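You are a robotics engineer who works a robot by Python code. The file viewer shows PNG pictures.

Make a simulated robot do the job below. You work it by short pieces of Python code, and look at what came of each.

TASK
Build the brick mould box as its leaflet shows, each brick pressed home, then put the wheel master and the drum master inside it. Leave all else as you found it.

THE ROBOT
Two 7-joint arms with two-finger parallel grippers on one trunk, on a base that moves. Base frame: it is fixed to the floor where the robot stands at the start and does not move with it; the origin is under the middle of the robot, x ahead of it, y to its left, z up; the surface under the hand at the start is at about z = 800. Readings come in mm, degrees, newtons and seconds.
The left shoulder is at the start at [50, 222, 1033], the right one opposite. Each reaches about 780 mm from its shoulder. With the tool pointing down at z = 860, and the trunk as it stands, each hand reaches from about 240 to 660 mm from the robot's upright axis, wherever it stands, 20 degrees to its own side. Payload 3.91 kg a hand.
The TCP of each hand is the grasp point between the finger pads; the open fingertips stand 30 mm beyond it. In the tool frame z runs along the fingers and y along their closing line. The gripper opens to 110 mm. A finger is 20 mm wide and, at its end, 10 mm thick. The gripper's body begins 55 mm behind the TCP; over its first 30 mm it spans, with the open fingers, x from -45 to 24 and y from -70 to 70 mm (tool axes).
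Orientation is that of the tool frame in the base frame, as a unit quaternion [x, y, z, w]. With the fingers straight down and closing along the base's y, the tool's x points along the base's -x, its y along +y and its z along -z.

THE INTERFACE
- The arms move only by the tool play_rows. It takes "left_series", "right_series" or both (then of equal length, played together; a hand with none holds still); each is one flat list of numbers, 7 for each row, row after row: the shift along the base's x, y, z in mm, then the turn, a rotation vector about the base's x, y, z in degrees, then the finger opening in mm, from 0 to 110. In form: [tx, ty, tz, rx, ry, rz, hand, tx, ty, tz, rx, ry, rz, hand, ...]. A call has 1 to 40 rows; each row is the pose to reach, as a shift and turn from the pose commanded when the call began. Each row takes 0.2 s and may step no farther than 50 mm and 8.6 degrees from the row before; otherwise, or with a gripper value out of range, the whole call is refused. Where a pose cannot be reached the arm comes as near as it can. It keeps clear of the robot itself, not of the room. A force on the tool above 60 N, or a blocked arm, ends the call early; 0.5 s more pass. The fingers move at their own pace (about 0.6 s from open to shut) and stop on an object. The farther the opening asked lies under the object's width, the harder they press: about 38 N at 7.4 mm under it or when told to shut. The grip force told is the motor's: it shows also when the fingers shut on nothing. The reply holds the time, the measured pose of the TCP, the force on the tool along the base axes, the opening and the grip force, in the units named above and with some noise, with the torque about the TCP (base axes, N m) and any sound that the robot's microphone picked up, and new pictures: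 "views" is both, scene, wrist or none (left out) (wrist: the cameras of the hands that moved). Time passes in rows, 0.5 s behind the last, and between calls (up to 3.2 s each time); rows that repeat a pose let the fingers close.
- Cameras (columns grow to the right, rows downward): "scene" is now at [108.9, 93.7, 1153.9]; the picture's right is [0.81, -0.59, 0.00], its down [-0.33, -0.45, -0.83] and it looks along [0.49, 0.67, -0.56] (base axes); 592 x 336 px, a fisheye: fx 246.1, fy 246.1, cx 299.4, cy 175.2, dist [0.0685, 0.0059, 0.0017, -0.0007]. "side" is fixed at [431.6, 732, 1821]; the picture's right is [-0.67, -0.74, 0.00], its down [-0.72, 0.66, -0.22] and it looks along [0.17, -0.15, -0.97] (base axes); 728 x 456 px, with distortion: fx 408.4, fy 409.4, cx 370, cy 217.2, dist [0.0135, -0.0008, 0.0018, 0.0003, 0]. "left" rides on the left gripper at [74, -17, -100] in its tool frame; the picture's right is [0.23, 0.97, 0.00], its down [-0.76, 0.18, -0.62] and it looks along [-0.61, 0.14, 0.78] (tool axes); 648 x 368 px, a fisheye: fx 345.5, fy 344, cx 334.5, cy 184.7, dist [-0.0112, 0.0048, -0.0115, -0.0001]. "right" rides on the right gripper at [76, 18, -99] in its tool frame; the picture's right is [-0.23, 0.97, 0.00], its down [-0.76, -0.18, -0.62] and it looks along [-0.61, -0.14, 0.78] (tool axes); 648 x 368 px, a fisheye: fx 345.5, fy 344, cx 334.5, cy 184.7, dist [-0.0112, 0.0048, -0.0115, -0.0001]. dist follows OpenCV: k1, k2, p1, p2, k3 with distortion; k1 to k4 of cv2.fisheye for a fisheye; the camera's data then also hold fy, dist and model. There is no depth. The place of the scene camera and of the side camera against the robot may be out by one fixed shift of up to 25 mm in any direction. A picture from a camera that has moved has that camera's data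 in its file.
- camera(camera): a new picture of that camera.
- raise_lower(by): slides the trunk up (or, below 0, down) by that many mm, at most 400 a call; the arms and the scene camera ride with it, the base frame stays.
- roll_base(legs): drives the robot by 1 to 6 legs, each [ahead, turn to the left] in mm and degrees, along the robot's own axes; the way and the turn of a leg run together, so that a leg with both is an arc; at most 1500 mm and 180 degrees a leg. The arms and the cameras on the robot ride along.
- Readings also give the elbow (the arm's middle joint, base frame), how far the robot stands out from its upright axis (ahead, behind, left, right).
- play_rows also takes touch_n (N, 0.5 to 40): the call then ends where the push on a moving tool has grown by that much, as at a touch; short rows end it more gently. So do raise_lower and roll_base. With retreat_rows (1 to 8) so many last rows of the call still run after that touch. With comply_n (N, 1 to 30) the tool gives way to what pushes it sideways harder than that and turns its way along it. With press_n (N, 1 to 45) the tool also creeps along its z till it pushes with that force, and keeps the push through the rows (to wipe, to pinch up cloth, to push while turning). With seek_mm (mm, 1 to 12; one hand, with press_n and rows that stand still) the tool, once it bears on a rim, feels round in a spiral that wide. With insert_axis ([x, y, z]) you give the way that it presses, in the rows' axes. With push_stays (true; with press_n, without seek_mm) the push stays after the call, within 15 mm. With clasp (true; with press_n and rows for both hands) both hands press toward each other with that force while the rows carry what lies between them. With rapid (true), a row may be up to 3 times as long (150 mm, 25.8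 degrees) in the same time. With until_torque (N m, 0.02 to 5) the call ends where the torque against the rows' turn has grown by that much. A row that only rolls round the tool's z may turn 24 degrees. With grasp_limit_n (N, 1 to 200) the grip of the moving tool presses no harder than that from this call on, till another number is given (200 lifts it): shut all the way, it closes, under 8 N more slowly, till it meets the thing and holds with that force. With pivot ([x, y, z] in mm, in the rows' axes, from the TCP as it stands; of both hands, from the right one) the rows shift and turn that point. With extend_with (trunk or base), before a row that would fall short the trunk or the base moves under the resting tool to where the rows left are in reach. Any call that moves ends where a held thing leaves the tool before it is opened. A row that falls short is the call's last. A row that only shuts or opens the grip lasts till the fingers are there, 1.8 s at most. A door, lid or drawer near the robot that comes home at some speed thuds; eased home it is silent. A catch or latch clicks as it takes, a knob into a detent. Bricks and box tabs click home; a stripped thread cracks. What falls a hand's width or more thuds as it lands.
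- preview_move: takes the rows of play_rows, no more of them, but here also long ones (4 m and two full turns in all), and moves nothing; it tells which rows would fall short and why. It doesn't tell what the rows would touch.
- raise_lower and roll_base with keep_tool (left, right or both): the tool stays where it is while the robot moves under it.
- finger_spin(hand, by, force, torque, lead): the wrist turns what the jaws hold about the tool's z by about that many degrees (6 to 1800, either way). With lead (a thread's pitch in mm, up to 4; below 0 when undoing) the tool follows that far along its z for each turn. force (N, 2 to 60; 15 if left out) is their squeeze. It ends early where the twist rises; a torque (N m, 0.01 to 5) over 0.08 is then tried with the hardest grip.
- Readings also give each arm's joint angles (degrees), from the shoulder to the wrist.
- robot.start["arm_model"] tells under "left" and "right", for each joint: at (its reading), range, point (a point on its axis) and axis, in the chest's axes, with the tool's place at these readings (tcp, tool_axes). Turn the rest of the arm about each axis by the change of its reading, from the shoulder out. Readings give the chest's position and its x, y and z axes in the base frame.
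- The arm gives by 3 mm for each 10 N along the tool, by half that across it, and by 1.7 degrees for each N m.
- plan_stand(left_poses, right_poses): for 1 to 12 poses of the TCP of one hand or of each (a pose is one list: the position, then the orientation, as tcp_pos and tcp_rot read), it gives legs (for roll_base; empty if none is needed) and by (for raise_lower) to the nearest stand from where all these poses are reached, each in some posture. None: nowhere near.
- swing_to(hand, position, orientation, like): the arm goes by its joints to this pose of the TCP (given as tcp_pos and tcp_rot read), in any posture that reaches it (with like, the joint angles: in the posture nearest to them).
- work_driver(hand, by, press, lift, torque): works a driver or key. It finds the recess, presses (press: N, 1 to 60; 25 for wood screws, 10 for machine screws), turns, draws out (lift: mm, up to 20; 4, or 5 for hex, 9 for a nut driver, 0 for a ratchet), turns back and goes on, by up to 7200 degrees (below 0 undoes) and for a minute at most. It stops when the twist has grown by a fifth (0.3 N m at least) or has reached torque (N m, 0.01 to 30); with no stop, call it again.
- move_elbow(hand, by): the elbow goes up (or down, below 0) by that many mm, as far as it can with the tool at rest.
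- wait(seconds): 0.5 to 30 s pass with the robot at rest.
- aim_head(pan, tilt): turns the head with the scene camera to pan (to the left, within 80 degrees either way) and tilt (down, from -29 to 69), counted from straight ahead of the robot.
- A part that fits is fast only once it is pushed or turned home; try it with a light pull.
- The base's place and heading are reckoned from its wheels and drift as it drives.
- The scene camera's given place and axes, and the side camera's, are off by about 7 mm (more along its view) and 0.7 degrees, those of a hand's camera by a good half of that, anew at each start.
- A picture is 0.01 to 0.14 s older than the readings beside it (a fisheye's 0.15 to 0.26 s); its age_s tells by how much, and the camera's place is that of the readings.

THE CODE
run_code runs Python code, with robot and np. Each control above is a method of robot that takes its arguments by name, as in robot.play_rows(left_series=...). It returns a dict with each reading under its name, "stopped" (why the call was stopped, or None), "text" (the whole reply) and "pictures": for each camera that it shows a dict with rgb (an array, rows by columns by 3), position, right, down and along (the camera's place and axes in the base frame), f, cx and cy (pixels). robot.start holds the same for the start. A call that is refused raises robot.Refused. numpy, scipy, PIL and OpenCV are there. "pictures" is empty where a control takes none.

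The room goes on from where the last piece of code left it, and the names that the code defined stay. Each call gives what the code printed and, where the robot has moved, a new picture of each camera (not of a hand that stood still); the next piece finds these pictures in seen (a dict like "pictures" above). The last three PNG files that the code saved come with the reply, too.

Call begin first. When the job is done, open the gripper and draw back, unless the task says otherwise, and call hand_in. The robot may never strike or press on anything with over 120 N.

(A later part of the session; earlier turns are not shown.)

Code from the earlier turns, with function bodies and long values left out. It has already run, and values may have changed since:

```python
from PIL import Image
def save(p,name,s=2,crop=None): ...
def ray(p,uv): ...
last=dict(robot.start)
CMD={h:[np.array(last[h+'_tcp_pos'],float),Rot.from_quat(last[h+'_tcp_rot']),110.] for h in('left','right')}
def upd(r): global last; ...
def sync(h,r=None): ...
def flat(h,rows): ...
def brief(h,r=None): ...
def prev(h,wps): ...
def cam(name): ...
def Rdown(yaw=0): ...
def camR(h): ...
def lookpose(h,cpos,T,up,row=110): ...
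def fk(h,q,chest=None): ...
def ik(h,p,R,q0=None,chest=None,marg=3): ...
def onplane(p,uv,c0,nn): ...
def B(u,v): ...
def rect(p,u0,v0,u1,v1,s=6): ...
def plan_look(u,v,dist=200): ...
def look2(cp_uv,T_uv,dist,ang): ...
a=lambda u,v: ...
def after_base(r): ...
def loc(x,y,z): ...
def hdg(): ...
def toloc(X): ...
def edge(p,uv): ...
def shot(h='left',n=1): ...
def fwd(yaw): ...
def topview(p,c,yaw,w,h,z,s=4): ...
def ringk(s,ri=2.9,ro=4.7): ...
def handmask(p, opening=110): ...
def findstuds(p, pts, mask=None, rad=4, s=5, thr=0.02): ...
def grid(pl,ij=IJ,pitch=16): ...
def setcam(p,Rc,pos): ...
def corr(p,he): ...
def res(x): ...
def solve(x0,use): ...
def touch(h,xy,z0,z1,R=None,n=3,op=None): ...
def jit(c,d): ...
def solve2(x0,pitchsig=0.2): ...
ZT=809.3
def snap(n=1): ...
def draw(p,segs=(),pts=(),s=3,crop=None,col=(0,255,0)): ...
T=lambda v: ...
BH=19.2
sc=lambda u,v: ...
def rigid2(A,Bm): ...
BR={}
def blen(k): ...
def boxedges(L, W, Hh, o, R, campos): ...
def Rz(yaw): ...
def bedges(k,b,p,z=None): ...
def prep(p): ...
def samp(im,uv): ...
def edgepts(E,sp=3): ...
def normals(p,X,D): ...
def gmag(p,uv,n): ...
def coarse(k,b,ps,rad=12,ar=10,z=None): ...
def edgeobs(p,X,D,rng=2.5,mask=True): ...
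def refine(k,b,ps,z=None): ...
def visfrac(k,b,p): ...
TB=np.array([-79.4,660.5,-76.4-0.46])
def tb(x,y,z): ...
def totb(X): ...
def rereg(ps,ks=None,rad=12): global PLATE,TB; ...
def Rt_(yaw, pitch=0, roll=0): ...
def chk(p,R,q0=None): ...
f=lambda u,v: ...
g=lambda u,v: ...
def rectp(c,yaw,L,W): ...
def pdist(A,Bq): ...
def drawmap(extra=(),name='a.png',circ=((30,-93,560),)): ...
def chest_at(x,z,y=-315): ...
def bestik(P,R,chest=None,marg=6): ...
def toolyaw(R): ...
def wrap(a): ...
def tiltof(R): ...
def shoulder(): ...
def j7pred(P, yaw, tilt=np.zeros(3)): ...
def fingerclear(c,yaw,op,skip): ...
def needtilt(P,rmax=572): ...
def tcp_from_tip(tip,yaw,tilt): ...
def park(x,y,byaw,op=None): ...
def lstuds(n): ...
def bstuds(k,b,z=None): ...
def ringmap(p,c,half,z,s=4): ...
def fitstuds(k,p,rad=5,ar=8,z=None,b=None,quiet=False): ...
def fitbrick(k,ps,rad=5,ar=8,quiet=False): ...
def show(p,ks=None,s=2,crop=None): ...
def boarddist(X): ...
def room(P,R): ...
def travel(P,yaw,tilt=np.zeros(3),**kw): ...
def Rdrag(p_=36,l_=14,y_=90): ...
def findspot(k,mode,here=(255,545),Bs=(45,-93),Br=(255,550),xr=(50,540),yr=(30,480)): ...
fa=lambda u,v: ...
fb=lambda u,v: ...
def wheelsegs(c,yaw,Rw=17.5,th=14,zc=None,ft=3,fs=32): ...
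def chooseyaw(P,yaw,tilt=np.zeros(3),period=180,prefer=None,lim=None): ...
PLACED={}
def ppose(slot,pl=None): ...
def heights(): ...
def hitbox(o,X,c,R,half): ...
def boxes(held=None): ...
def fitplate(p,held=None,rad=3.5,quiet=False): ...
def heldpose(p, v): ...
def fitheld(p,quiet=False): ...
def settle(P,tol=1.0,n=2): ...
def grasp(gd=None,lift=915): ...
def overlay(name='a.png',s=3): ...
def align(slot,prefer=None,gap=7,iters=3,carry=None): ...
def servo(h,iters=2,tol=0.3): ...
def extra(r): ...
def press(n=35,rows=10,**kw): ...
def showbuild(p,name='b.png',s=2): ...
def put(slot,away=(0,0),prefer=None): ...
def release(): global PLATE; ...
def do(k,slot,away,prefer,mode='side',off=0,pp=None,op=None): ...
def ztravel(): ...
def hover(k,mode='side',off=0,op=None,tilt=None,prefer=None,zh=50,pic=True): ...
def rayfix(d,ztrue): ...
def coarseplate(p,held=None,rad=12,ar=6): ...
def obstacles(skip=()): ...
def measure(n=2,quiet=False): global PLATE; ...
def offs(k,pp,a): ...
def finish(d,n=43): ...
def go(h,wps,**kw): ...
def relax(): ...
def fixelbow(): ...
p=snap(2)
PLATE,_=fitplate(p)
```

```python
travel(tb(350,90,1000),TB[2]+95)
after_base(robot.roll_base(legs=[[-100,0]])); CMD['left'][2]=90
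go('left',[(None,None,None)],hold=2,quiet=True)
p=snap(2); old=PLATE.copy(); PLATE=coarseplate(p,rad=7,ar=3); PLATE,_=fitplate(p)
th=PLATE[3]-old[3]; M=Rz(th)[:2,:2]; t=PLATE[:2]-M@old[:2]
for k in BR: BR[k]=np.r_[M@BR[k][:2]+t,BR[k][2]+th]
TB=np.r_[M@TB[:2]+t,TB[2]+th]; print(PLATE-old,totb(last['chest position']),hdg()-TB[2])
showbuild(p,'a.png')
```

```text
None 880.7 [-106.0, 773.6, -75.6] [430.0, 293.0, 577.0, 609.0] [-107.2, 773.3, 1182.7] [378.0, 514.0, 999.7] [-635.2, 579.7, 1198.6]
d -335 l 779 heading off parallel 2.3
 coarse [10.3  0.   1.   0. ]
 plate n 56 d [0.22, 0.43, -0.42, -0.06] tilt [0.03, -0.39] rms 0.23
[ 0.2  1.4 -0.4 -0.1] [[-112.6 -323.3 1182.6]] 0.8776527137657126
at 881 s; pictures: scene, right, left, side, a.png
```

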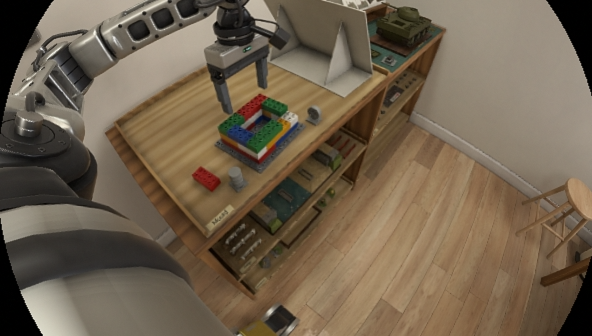

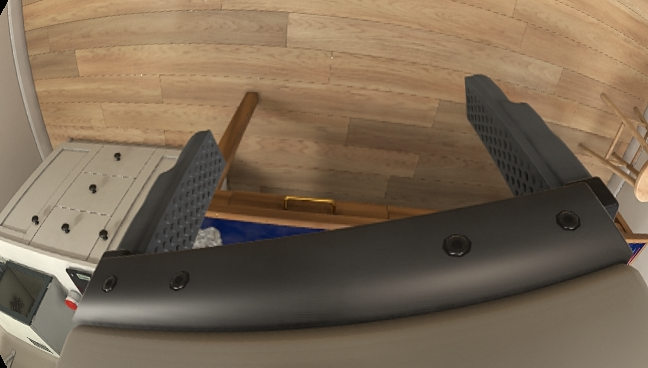

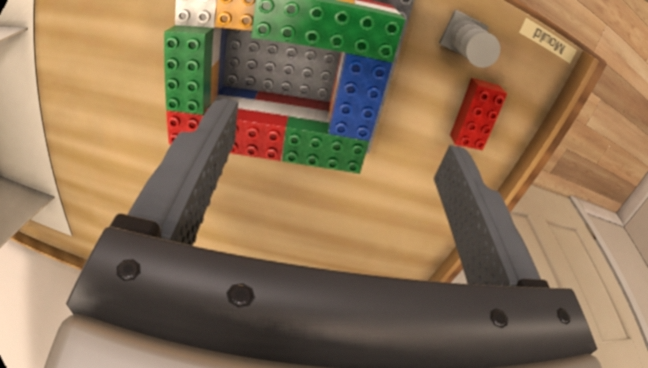

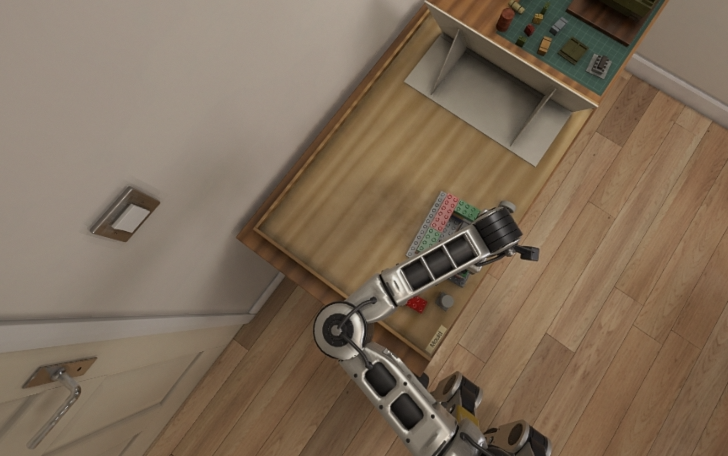

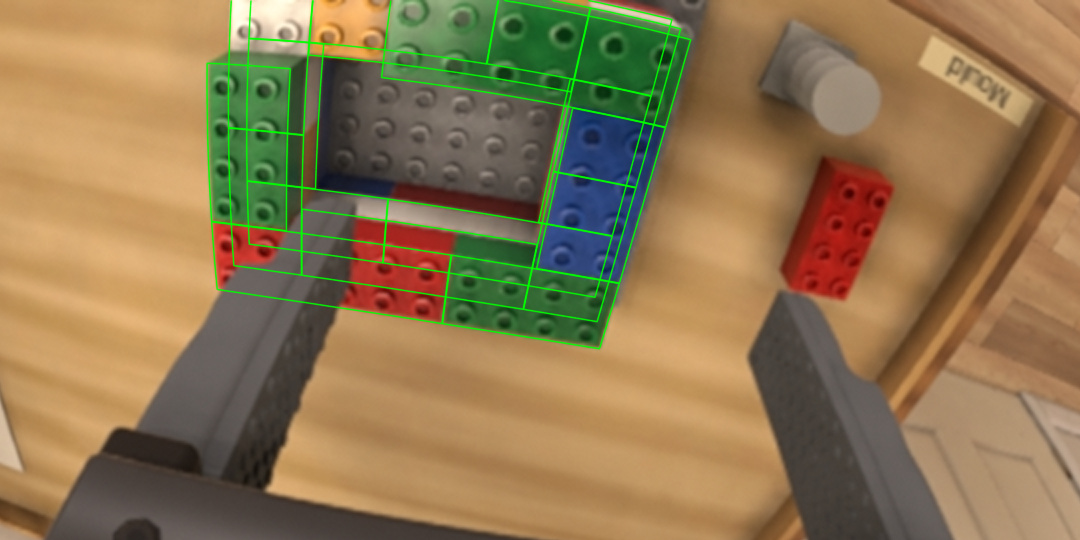

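```python
do('R4c',(8.5,1.5,2,0),(1,-1),180,pp=99,off=offs('R4c',99,15))
print(last['left_joint angles'],totb(PLATE[:3]),PLATE[3]-TB[2],len(PLACED),list(BR))
```

```text
R4c yaw 99 j7 -61 clear [(49.1, 'drum'), (49.4, 'rimL')] 23
R4c studs 8 moved [-1.6 -0.7 -0.3] rms 0.2 scale 0.991 resp 0.28
left t 887.6 pos [375.8, 658.4, 846.4] rot err [-0.1 -0.1  0.4] F [0.1, -0.3, -0.7] T [0.02, 0.01, 0.0] open 30.5 37.8 stop None
 held n 8 [13.87, -0.29, 38.71, -0.3, -0.05] rms 0.25
R4c slot (8.5, 1.5, 2, 0) yaw -180 j7 26 finger room 3.9
  err [-3.32, 1.59, -29.9] yaw 0.39 tilt [0.06, 0.35] n 32 8
  err [-1.24, 1.89, -8.08] yaw -0.08 tilt [-0.26, -0.03] n 29 8
  err [-0.7, 1.09, -5.64] yaw -0.1 tilt [-0.25, -0.05] n 28 8
  touch [-0.21, -0.07, -3.31] yaw 0.06 tilt [0.5, 0.22] [1.1, -0.7, 0.1] True
 press [381.9, 428.9, 892.2] [-0.6, 7.6, 42.5] [0.43, 0.02, -0.08] heard: click
  home? [-0.52, 0.04, -0.16] sank 3.2 yaw -0.06 tilt [0.63, 0.15] held [13.7, -0.0, 39.0, -0.1, -0.1]
  relaxed by 22.2 [-0.2, 0.3, 2.0]
  cmd offset [-0.6  0.5 -2.7]  
 plate n 47 d [-1.06, -0.2, -0.68, 0.1] tilt [0.14, 0.11] rms 0.2
[47.9, 59.3, -40.2, 91.1, -110.1, 101.6, 26.9] [[295.6 117.3 818.6]] 6.7731319088231885 18 []
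at 909 s; pictures: scene, left, side, a.png, b.png
```

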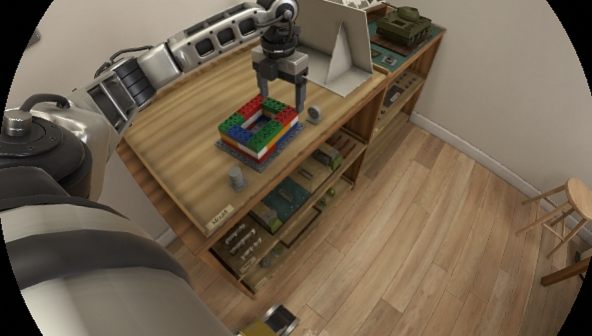

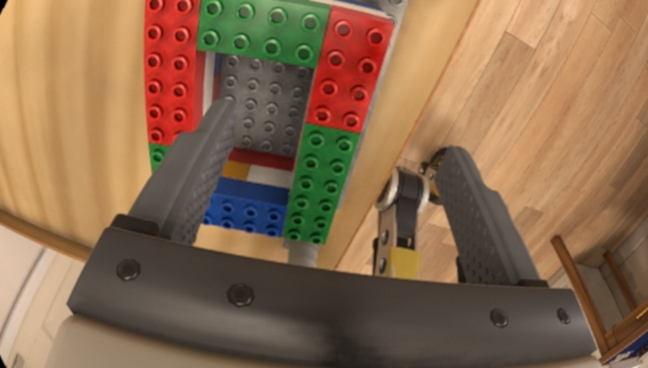

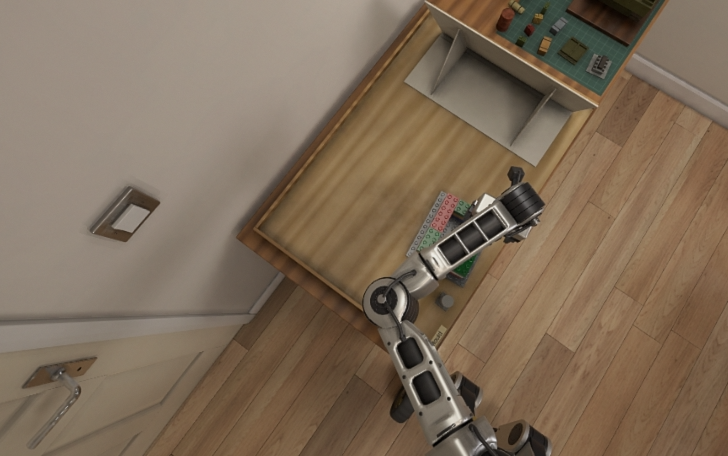

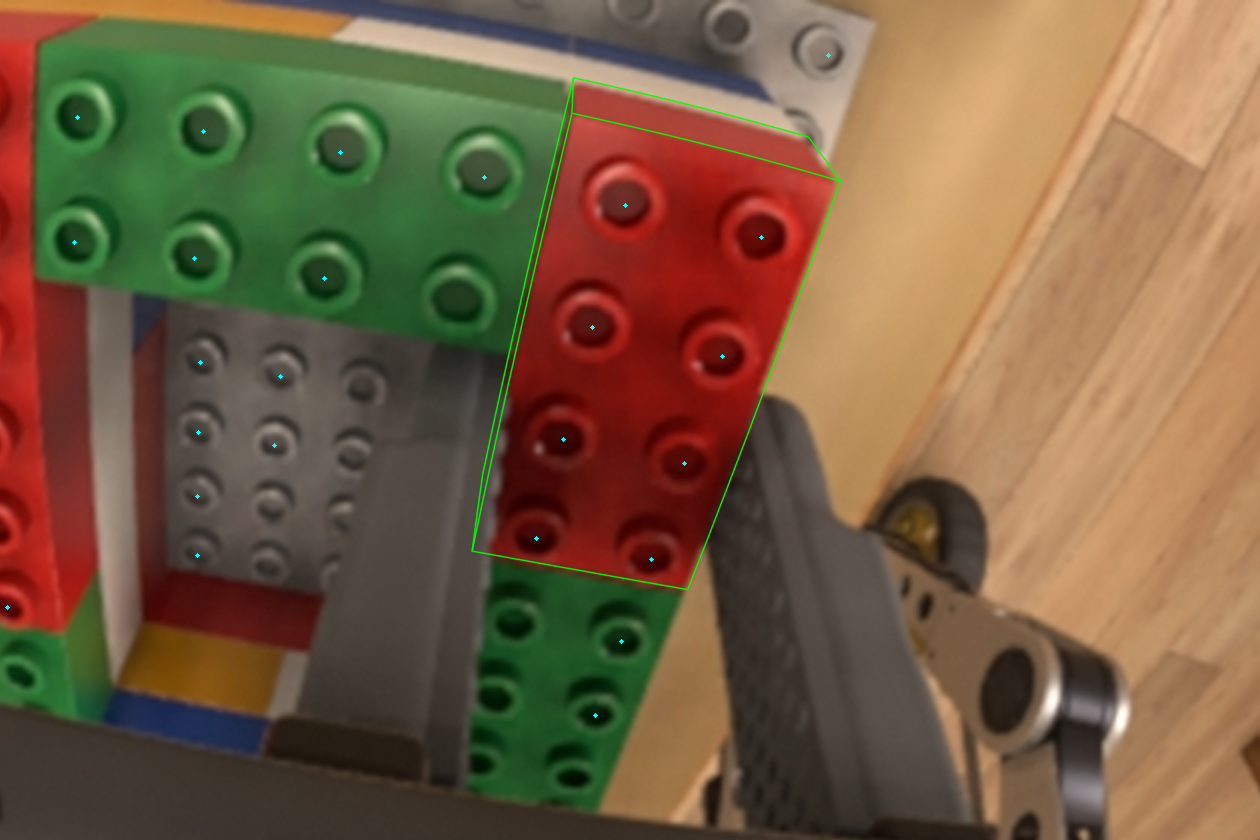

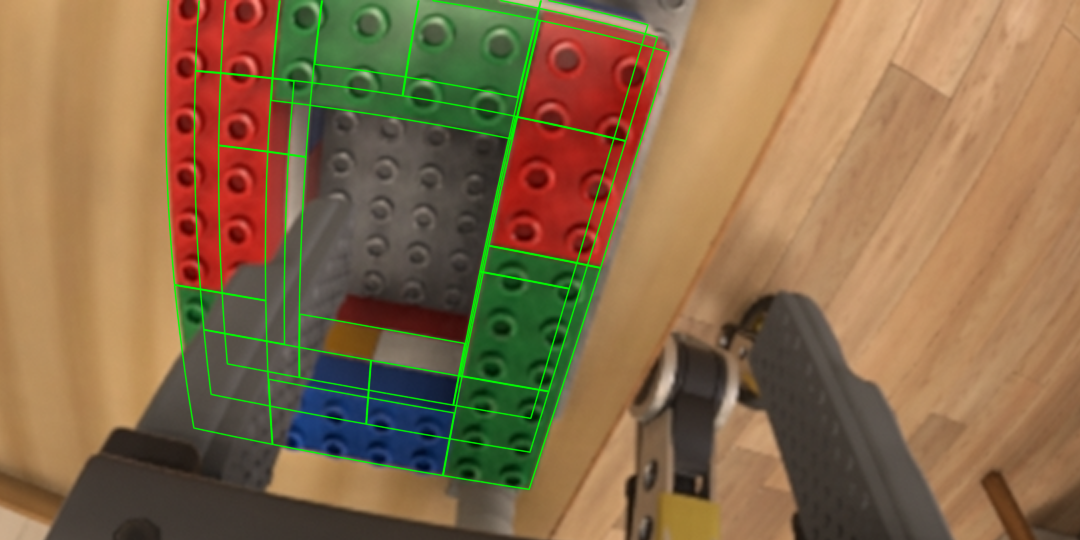

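```python
def presstop(i,j):
    c=grid(PLATE,[(i,j)])[0]; c[2]=PLATE[2]+3*BH+30
    y0=toolyaw(CMD['left'][1])
    travel(c+[0,0,16],y0+wrap(PLATE[3]+180-y0),op=0,hold=1)
    r=go('left',[(c+[0,0,4],None,None,4),(c+[0,0,-4],None,None,1)],touch_n=5,quiet=True); z0=r['left_tcp_pos'][2]
    assert r['stopped']
    r=go('left',[(None,None,None)],hold=11,press_n=43,quiet=True); sync('left')
    print((i,j),'touch',z0,'pressed',r['left_tcp_pos'][2],r['left_contact_force'],extra(r))
    relax()
    r=go('left',[(CMD['left'][0]+[0,0,18],None,None,6)],hold=1,quiet=True); sync('left')
    if extra(r): print(extra(r))
go('left',[(None,None,0)],hold=1,quiet=True)
for ij in [(9.5,1.5),(9.5,4.5),(9.5,7.5),(5.5,7.5),(1.5,7.5),(1.5,4.5),(1.5,1.5),(5.5,1.5)]: presstop(*ij)
travel(tb(300,90,990),PLATE[3]+90,op=110,hold=3)
p=snap(2); old=PLATE.copy(); PLATE=coarseplate(p,rad=7,ar=3); PLATE,_=fitplate(p); print(PLATE-old)
save(p,'a.png',3,(170,0,520,240))
```

```text
(9.5, 1.5) touch 907.2 pressed 907.0 [-1.3, 5.6, 43.1] 
  relaxed by 23.3 [-1.1, -1.1, 2.4]
(9.5, 4.5) touch 907.6 pressed 907.5 [-3.0, 4.3, 41.8] 
  relaxed by 23.8 [-0.2, -0.7, 1.6]
(9.5, 7.5) touch 908.1 pressed 907.9 [-2.5, 5.2, 41.7] 
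  relaxed by 22.3 [-0.2, -0.2, 2.4]
(5.5, 7.5) touch 907.9 pressed 907.8 [-4.6, 3.8, 42.3] 
  relaxed by 22.0 [-0.1, -0.2, 1.1]
(1.5, 7.5) touch 908.3 pressed 908.2 [-1.4, 8.2, 42.5] 
  relaxed by 21.6 [-0.9, 0.2, 0.1]
(1.5, 4.5) touch 907.2 pressed 907.0 [-2.5, 6.0, 43.1] 
  relaxed by 19.2 [1.3, -1.0, 2.6]
(1.5, 1.5) touch 906.7 pressed 906.6 [-0.9, 7.3, 41.0] 
  relaxed by 19.8 [-0.3, -0.6, 2.4]
(5.5, 1.5) touch 906.6 pressed 906.5 [-1.3, 7.8, 43.8] 
  relaxed by 22.0 [1.5, 0.9, 2.8]
 coarse [12.9  2.  -2.   0.5]
 plate n 72 d [-0.44, 0.27, 0.51, -0.18] tilt [0.09, -0.08] rms 0.27
[ 1.6 -1.7  0.5  0.3]
at 1002 s; pictures: scene, left, side, a.png
```

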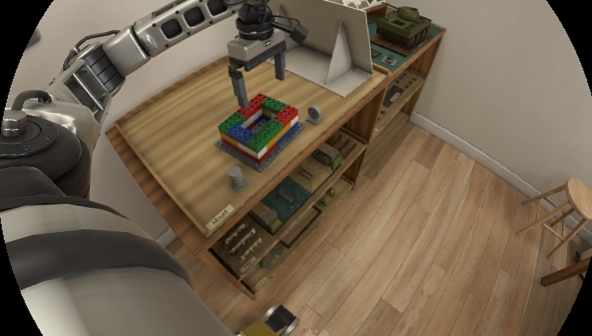

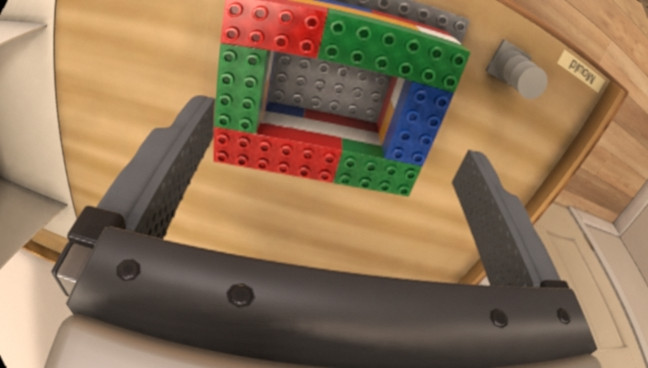

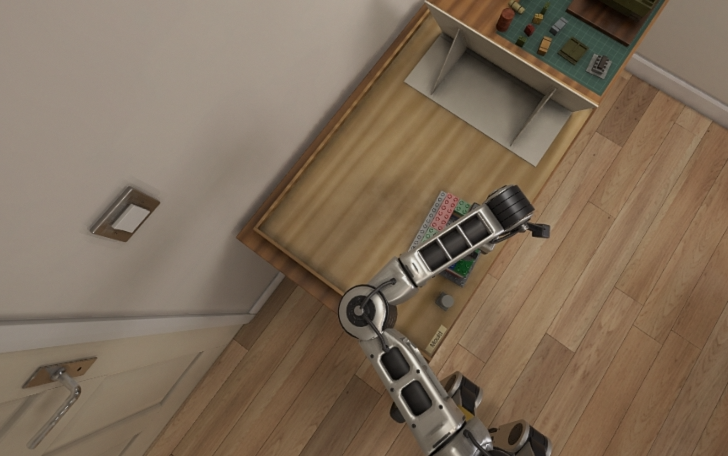

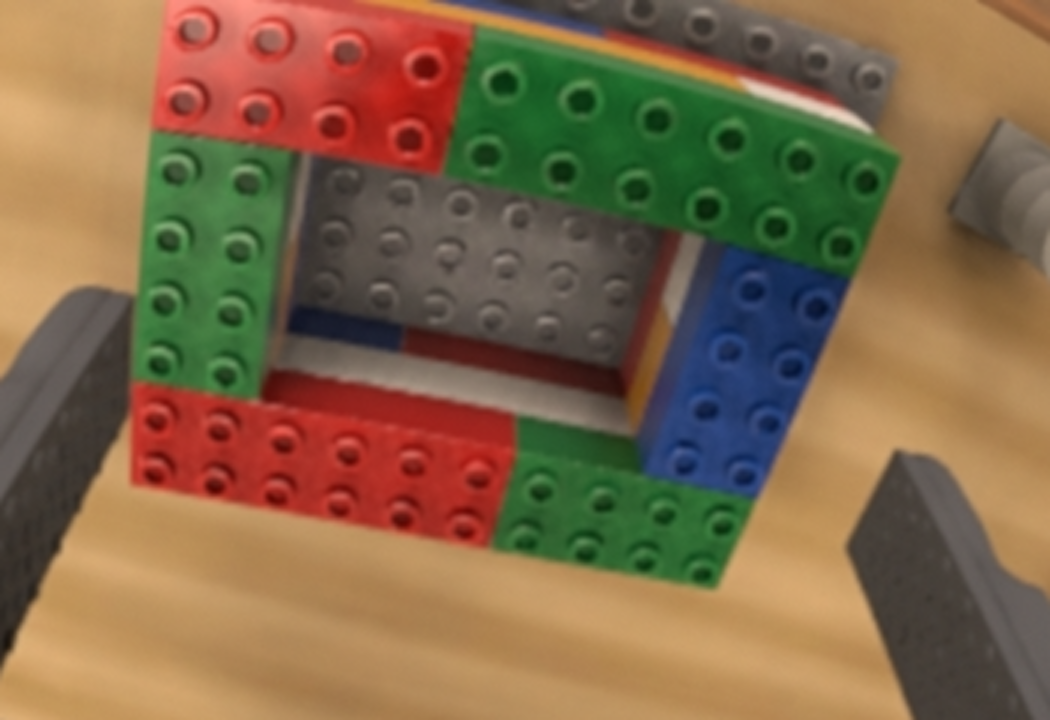

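```python
def onplaneT(p,uv,xt=10):
    d=p['Rt'].inv().apply(ray(p,uv)); o=p['Rt'].inv().apply(p['position']-p['pt']); return o+d*((xt-o[0])/d[:,:1])
print(onplaneT(p,[(270+178/4,60+382/4),(270+190/4,60+380/4),(270+130/4,60+560/4),(270+232/4,60+240/4)]))
WV=[]
for P,yaw in [(tb(415,52,935),5),(tb(438,40,925),95)]:
    y_,j7,e=chooseyaw(P,TB[2]+yaw,period=360,lim=168); travel(P,y_,op=70,hold=3); WV.append(snap(2))
wc=tb(438,52,839); wy=TB[2]+95
Image.fromarray(np.hstack([draw(p_,wheelsegs(wc,wy,Rw=19,zc=839),(),5,(280,20,410,170)) for p_ in WV])).save('a.png')
```

```text
[[ 10.  -13.    1.1]
 [ 10.  -12.    1.7]
 [ 10.  -15.4 -22. ]
 [ 10.   -8.8  28.1]]
at 1009 s; pictures: scene, left, side, a.png
```

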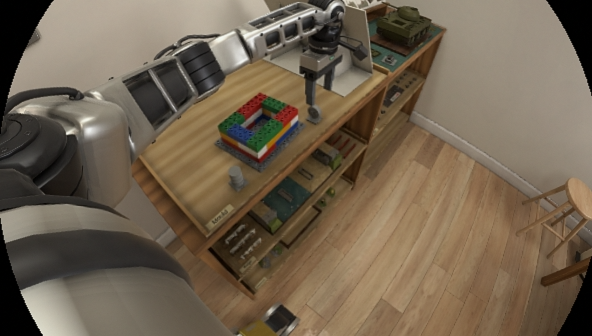

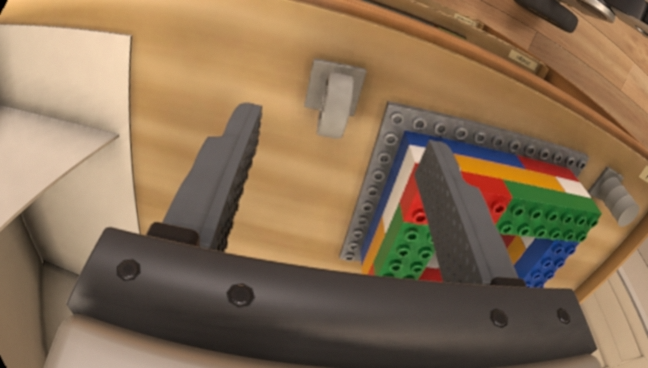

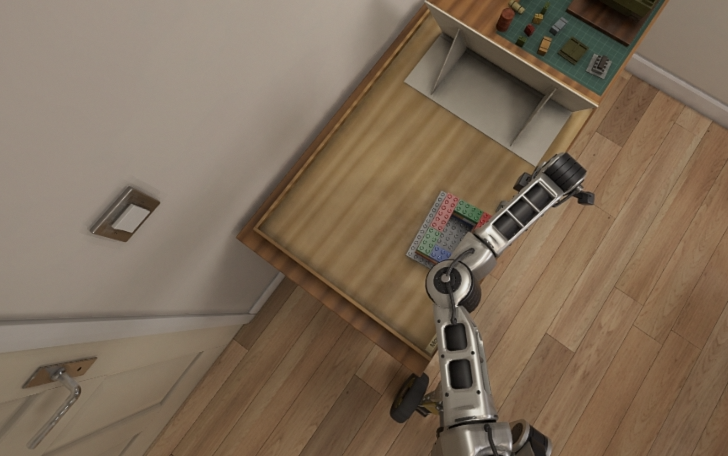

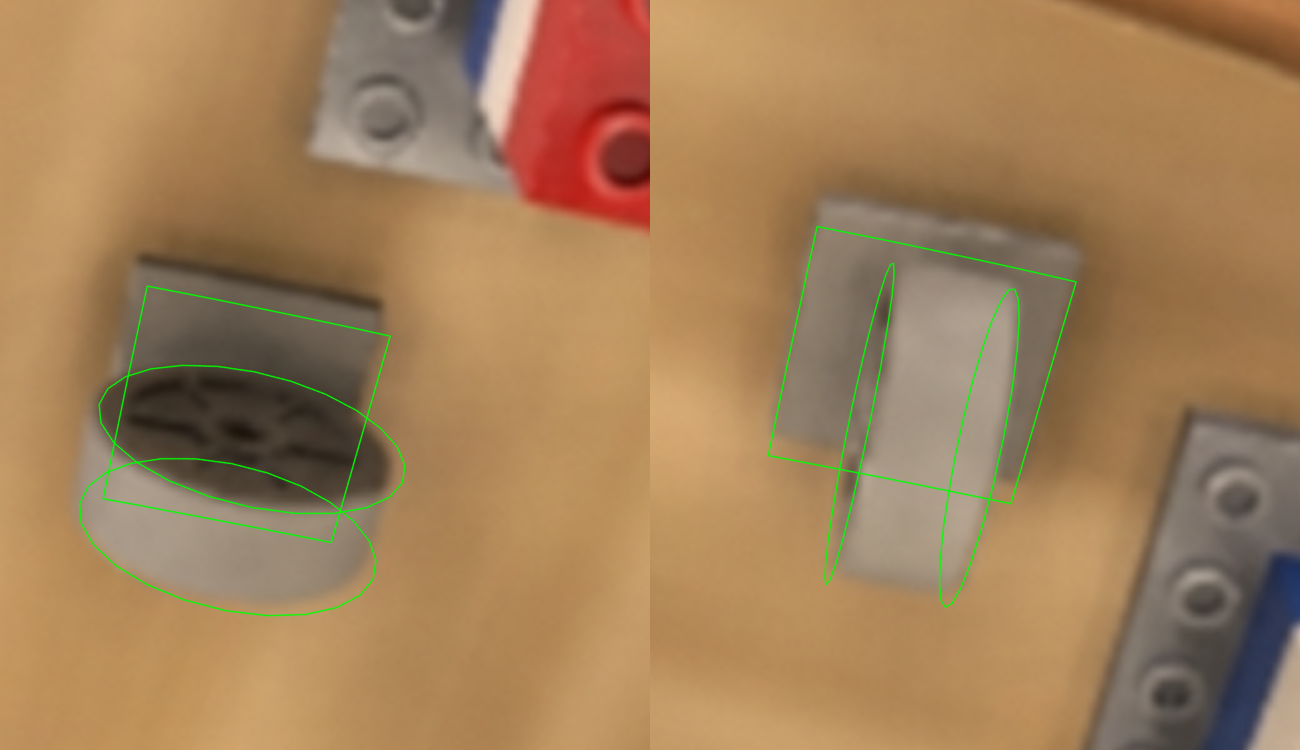

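```python
wc=tb(437,50.5,871); bias=WV[1]['pt']-CMD['left'][0]; P=wc-bias
go('left',[(P+[0,0,45],None,32)],hold=2,quiet=True)
r=go('left',[(P+[0,0,20],None,None,8),(P,None,None,4)],touch_n=4); assert not r['stopped']
r=go('left',[(None,None,0)],hold=1,grasp_limit_n=20); hw=r['left_tcp_pos'][2]-ZT
assert 11<r['left_opening']<16
r=go('left',[(P+[0,0,10],None,None,3),(P+[0,0,92],None,None,15)],hold=1)
c=grid(PLATE,[(5.5+22/16,4.5)])[0]; y0=toolyaw(CMD['left'][1]); yb=y0+wrap(PLATE[3]+180-y0)
travel(np.array([c[0],c[1],962.]),yb,hold=3)
p=snap(2); pl,_=fitplate(p); save(p,'a.png',3,(170,0,520,260))
```

```text
left t 1011.7 pos [382.2, 324.4, 871.0] rot err [0. 0. 0.] F [-1.2, -0.4, 0.1] T [-0.01, 0.03, -0.01] open 31.9 0.1 stop None
left t 1013.1 pos [382.1, 324.5, 871.0] rot err [0. 0. 0.] F [0.5, -0.1, -0.2] T [0.0, 0.03, -0.01] open 13.1 17.5 stop None
left t 1015.6 pos [382.3, 325.2, 963.1] rot err [0.1 0.  0. ] F [-0.8, 0.2, -0.7] T [0.0, 0.01, 0.01] open 13.1 16.7 stop None
 plate n 38 d [-1.72, 1.29, 0.11, -0.47] tilt [-0.05, 0.03] rms 0.39
at 1019 s; pictures: scene, left, side, a.png
```

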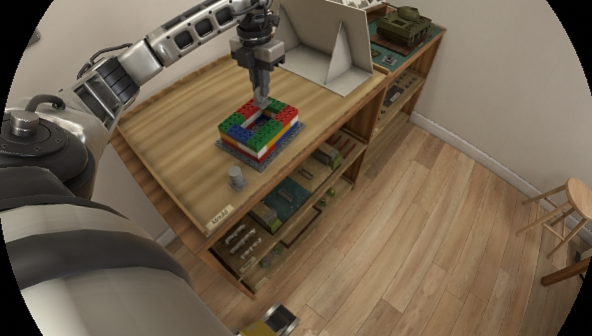

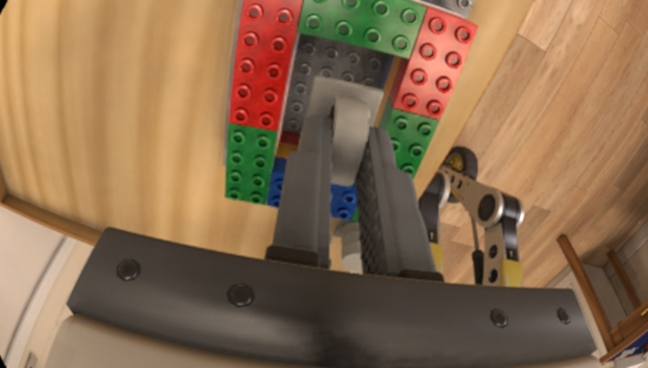

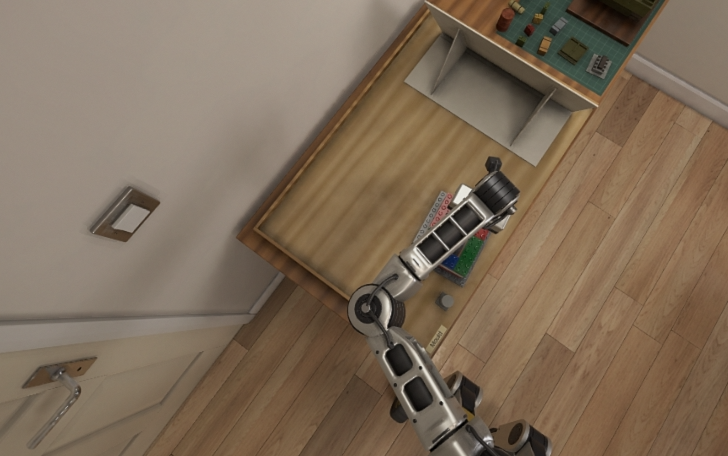

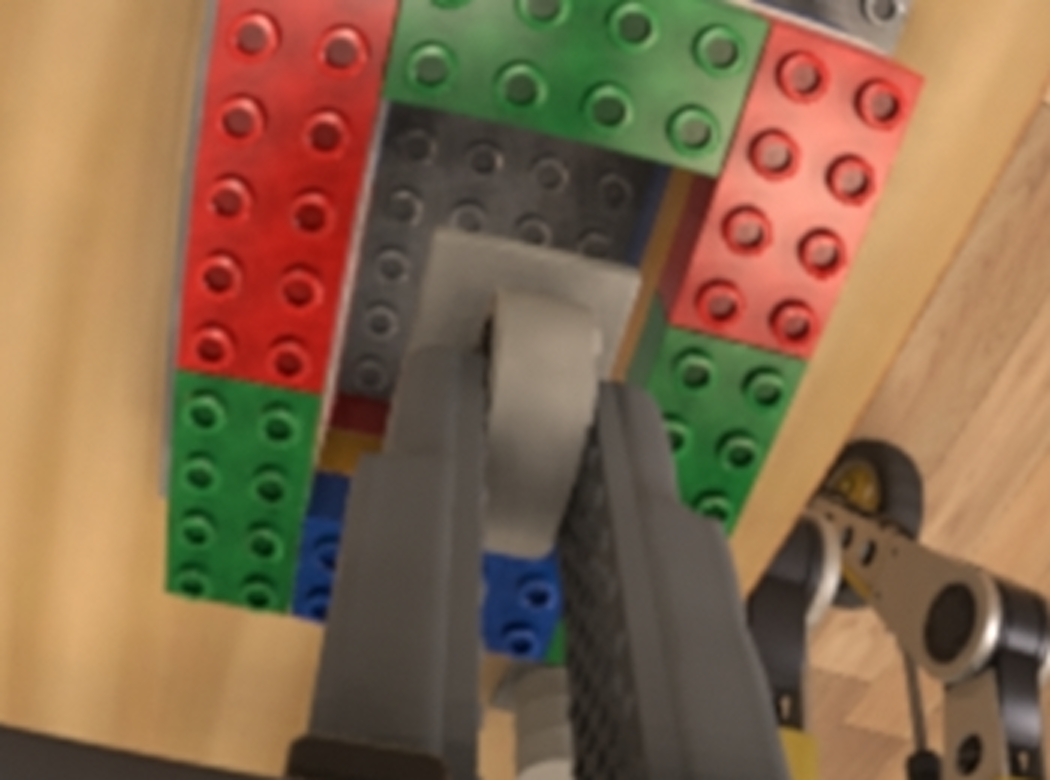

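```python
import inspect
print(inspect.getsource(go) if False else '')
print(CMD['left'][0], toolyaw(CMD['left'][1]), CMD['left'][2])
print(PLATE, pl, hw)
p=snap(1)
pl2,tilt=fitplate(p)
print(pl2,tilt)
print(p['pt']-CMD['left'][0])
save(p,'now.png',2)
```

```text
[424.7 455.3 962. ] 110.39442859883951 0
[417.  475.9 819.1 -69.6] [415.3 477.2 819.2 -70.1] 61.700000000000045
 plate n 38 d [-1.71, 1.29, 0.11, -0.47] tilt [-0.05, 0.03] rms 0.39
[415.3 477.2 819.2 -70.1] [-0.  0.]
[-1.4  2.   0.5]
at 1019 s; pictures: now.png
```

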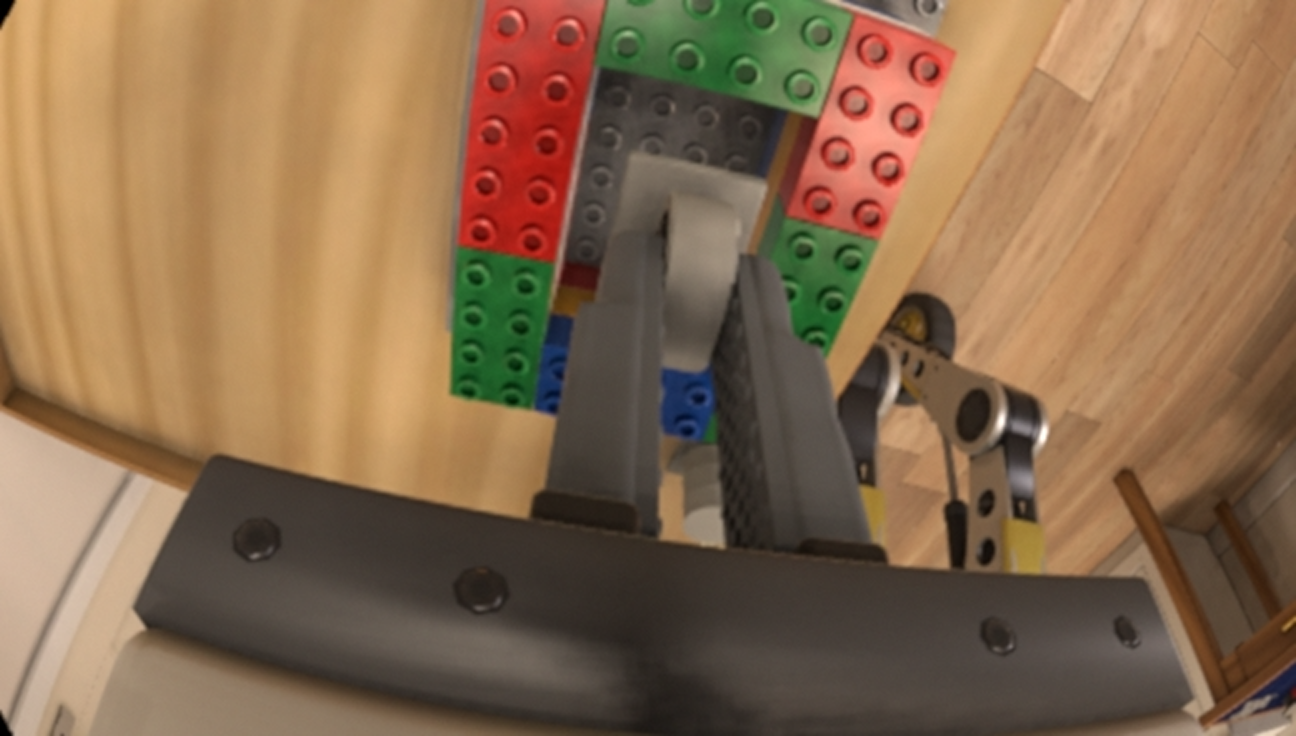

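```python
pl=pl2
bias=p['pt']-CMD['left'][0]
T=np.array(grid(pl,[(5.5+22/16,4.5)])[0],float)
print(T,bias)
Pw=T.copy(); Pw[:2]-=bias[:2]
R=CMD['left'][1]
r=go('left',[(np.array([Pw[0],Pw[1],950.]),None,None)],step=10)
r=go('left',[(np.array([Pw[0],Pw[1],890.]),None,None)],step=5,touch_n=3,hold=2)
print(r['stopped'])
p=snap(1)
save(p,'now.png',2)
print(p['pt'],CMD['left'][0])
```

```text
[422.8 456.5 819.2] [-1.4  2.   0.5]
left t 1019.9 pos [422.7, 456.6, 949.3] rot err [ 0.  -0.2 -0. ] F [0.1, 0.1, 0.0] T [0.01, 0.01, -0.03] open 13.1 18.1 stop None
left t 1022.8 pos [424.3, 454.9, 889.3] rot err [ 0.1 -0.2 -0.2] F [-0.4, 0.0, 0.1] T [0.03, 0.03, -0.01] open 13.1 17.0 stop None
None
[423.9 454.4 889. ] [424.2 454.5 890. ]
at 1023 s; pictures: scene, left, side, now.png
```

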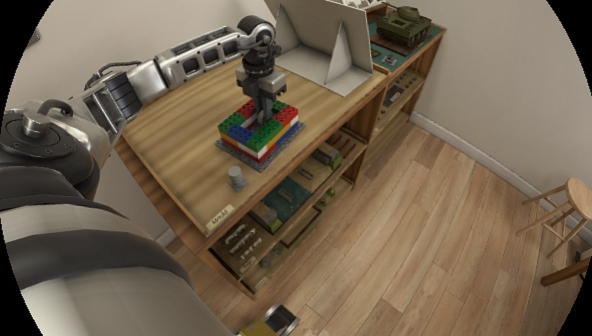

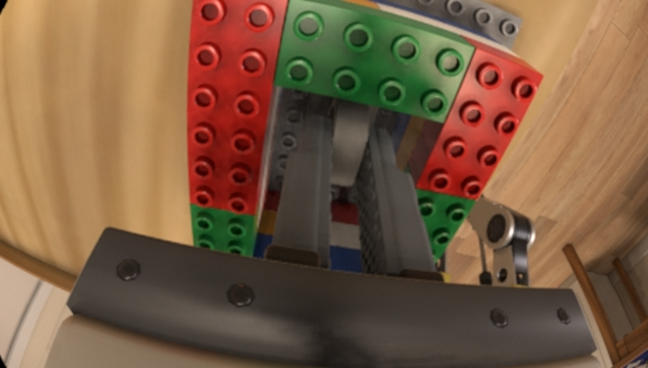

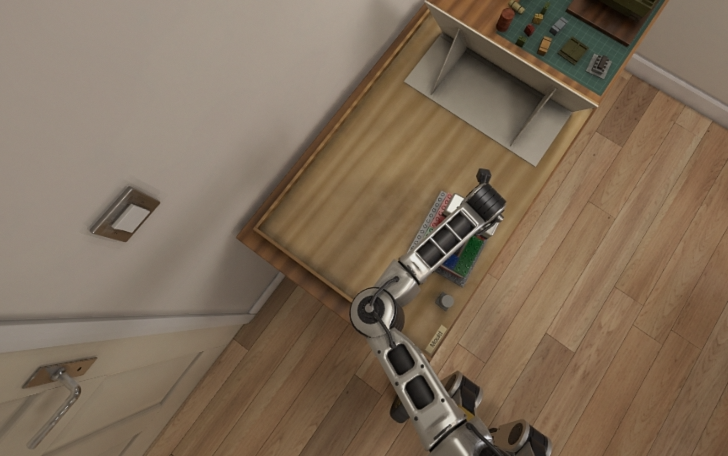

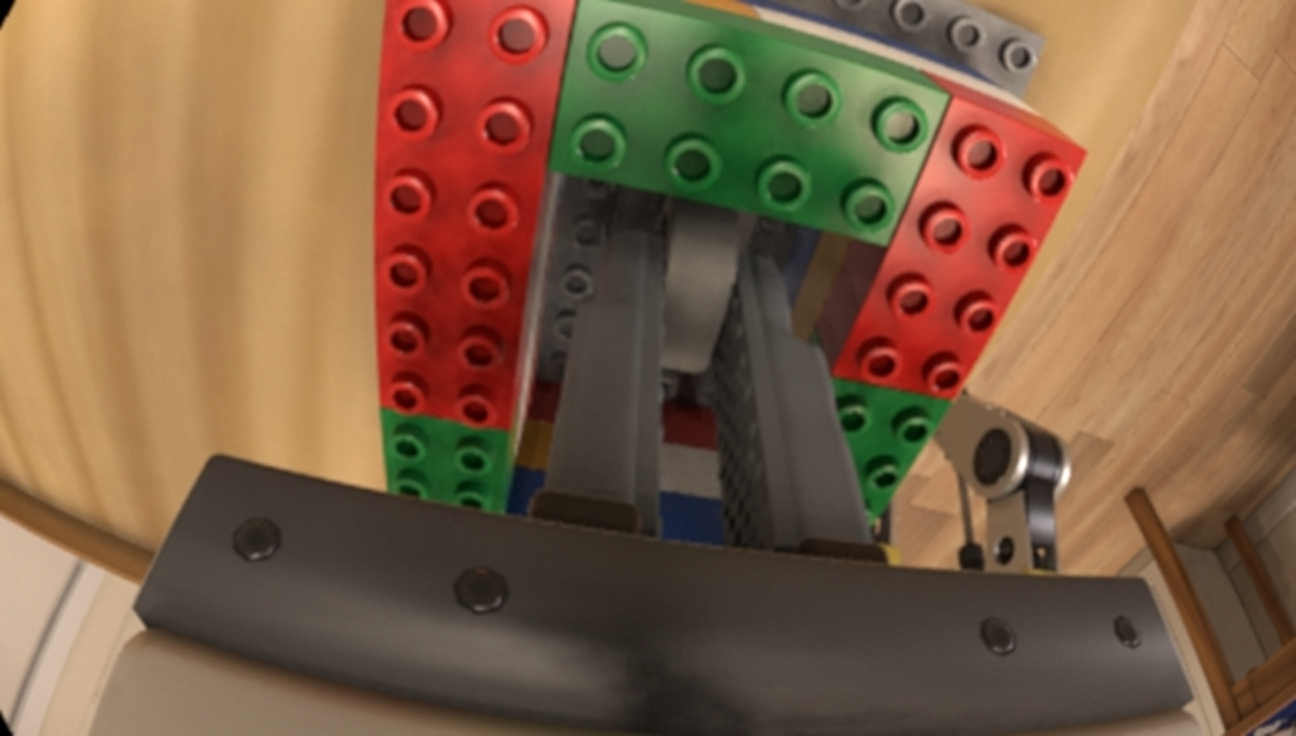

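```python
Pw[:2]=T[:2]-np.array([-0.3,0.0])
r=go('left',[(np.array([Pw[0],Pw[1],886.]),None,None)],step=2,touch_n=3,hold=1)
r=go('left',[(np.array([Pw[0],Pw[1],873.]),None,None)],step=0.6,touch_n=2.0)
print(r['text'])
```

```text
left t 1023.8 pos [422.5, 457.3, 885.1] rot err [ 0.1 -0.2 -0.2] F [-0.2, 0.3, 0.0] T [-0.01, -0.02, -0.03] open 13.1 17.2 stop None
left t 1026.5 pos [423.0, 457.3, 881.9] rot err [0. 0. 0.] F [-0.5, 0.3, 0.0] T [-0.02, 0.0, 0.01] open 13.1 17.3 stop stopped in row 11 (left hand): the force on the tool changed by as much as was asked; the commanded pose now lies on the row's line, as far along as the tool got
time: 1026.5
left_tcp_pos: [423.0, 457.3, 881.9]
left_tcp_rot: [0.82, -0.572, 0.001, -0.002]
left_contact_force: [-0.5, 0.3, 0.0]
left_torque: [-0.02, 0.0, 0.01]
left_opening: 13.1
left_finger_force: 17.3
left_joint angles: [36.0, 62.5, -36.2, 86.7, -112.3, 91.7, 19.0]
left_elbow: [394.7, 745.3, 1071.5]
right_tcp_pos: [-635.0, 579.4, 1199.1]
right_tcp_rot: [0.957, 0.291, 0.002, 0.002]
right_contact_force: [0.2, 0.6, -0.9]
right_torque: [-0.01, -0.01, -0.03]
right_opening: 110.2
right_finger_force: 0.0
right_joint angles: [68.2, 144.4, -50.2, 102.4, -65.3, 110.7, -140.8]
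right_elbow: [-540.1, 827.9, 1280.4]
left joints allow a turn about the tool's z of: [190.0, -170.0]
trunk travel left (down, up): [-423.0, 60.0]
robot x, y, heading: [-106.1, 774.1, -75.6]
stands out: [534.0, 293.0, 546.0, 609.0]
chest position: [-106.1, 772.4, 1180.6]
chest axes: [[0.2448, -0.9696, 0.0], [0.9696, 0.2448, 0.0], [0.0, 0.0, 1.0]]
head pan, tilt: [40.0, 55.0]
stopped in row 11 (left hand): the force on the tool changed by as much as was asked; the commanded pose now lies on the row's line, as far along as the tool got
at 1027 s; pictures: scene, left, side
```

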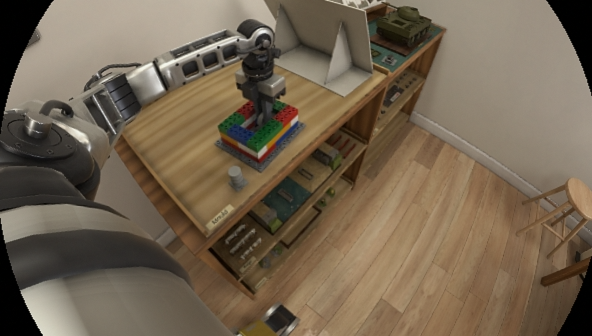

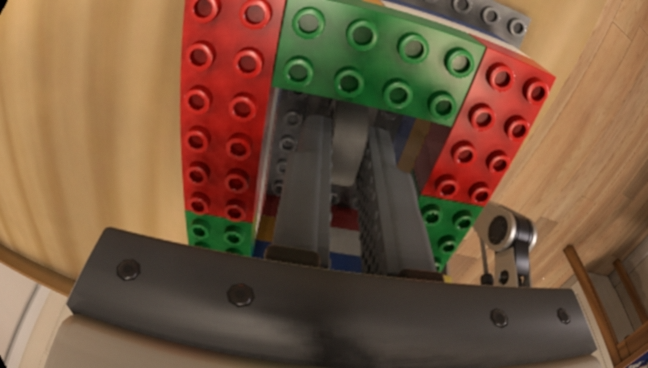

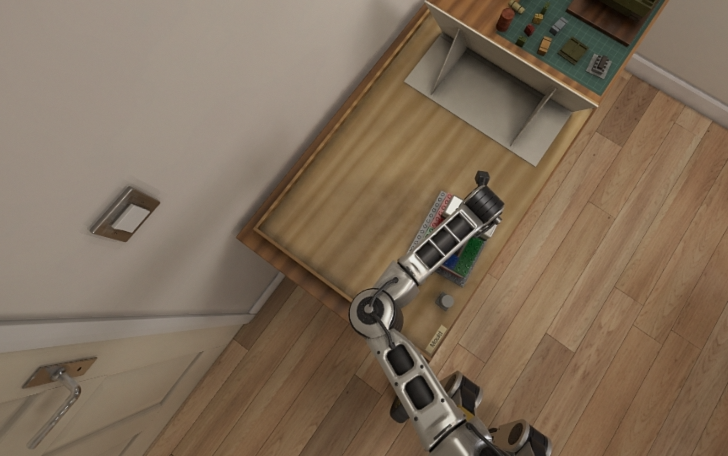

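```python
print(CMD['left'][0])
P0=CMD['left'][0].copy()
for k in range(6):
    P0[2]-=0.5
    r=go('left',[(P0.copy(),None,None)],hold=3)
    if r['left_contact_force'][2]>1.2: break
print(CMD['left'][0])
```

```text
[423.  457.3 881.9]
left t 1027.4 pos [423.1, 457.3, 881.9] rot err [-0.2 -0.   0.2] F [1.1, -0.3, 2.6] T [-0.01, 0.02, 0.01] open 13.1 17.2 stop None
[423.  457.3 881.4]
at 1027 s; pictures: scene, side
```

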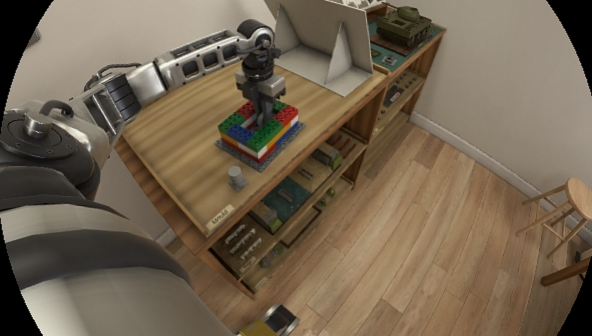

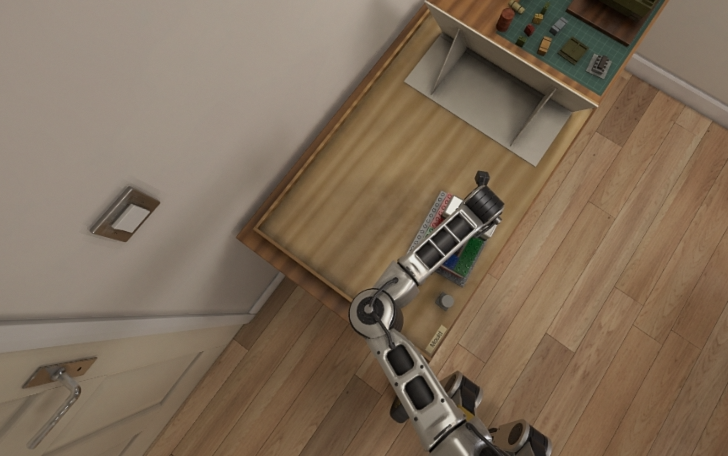

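```python
P0[2]+=0.4
r=go('left',[(P0.copy(),None,None)],hold=1)
r=go('left',[(None,None,23)],hold=4)
p=snap(1); save(p,'a.png',2)
P1=P0.copy(); P1[2]=905
r=go('left',[(P1,None,None)],step=4,touch_n=3)
P1[2]=975
if not r['stopped']:
    r=go('left',[(P1,None,None)],step=12,hold=2)
extra(r)
p=snap(1); save(p,'b.png',2)
```

```text
left t 1027.9 pos [423.1, 457.3, 881.9] rot err [-0.2 -0.   0.2] F [-0.1, -0.2, 2.5] T [0.01, 0.02, 0.01] open 13.1 17.8 stop None
left t 1029.3 pos [422.8, 457.9, 880.1] rot err [-0.2 -0.   0.2] F [0.3, -0.3, 0.8] T [0.01, -0.01, -0.02] open 23.0 0.0 stop None
left t 1030.9 pos [422.4, 457.3, 904.1] rot err [-0.2 -0.   0.2] F [0.4, 1.1, 0.1] T [0.02, 0.01, -0.02] open 23.0 0.1 stop None
left t 1032.6 pos [422.6, 457.7, 975.1] rot err [-0.2 -0.   0.2] F [-0.2, 0.5, -0.4] T [-0.01, 0.01, 0.02] open 23.0 0.0 stop None
at 1033 s; pictures: scene, left, side, a.png, b.png
```

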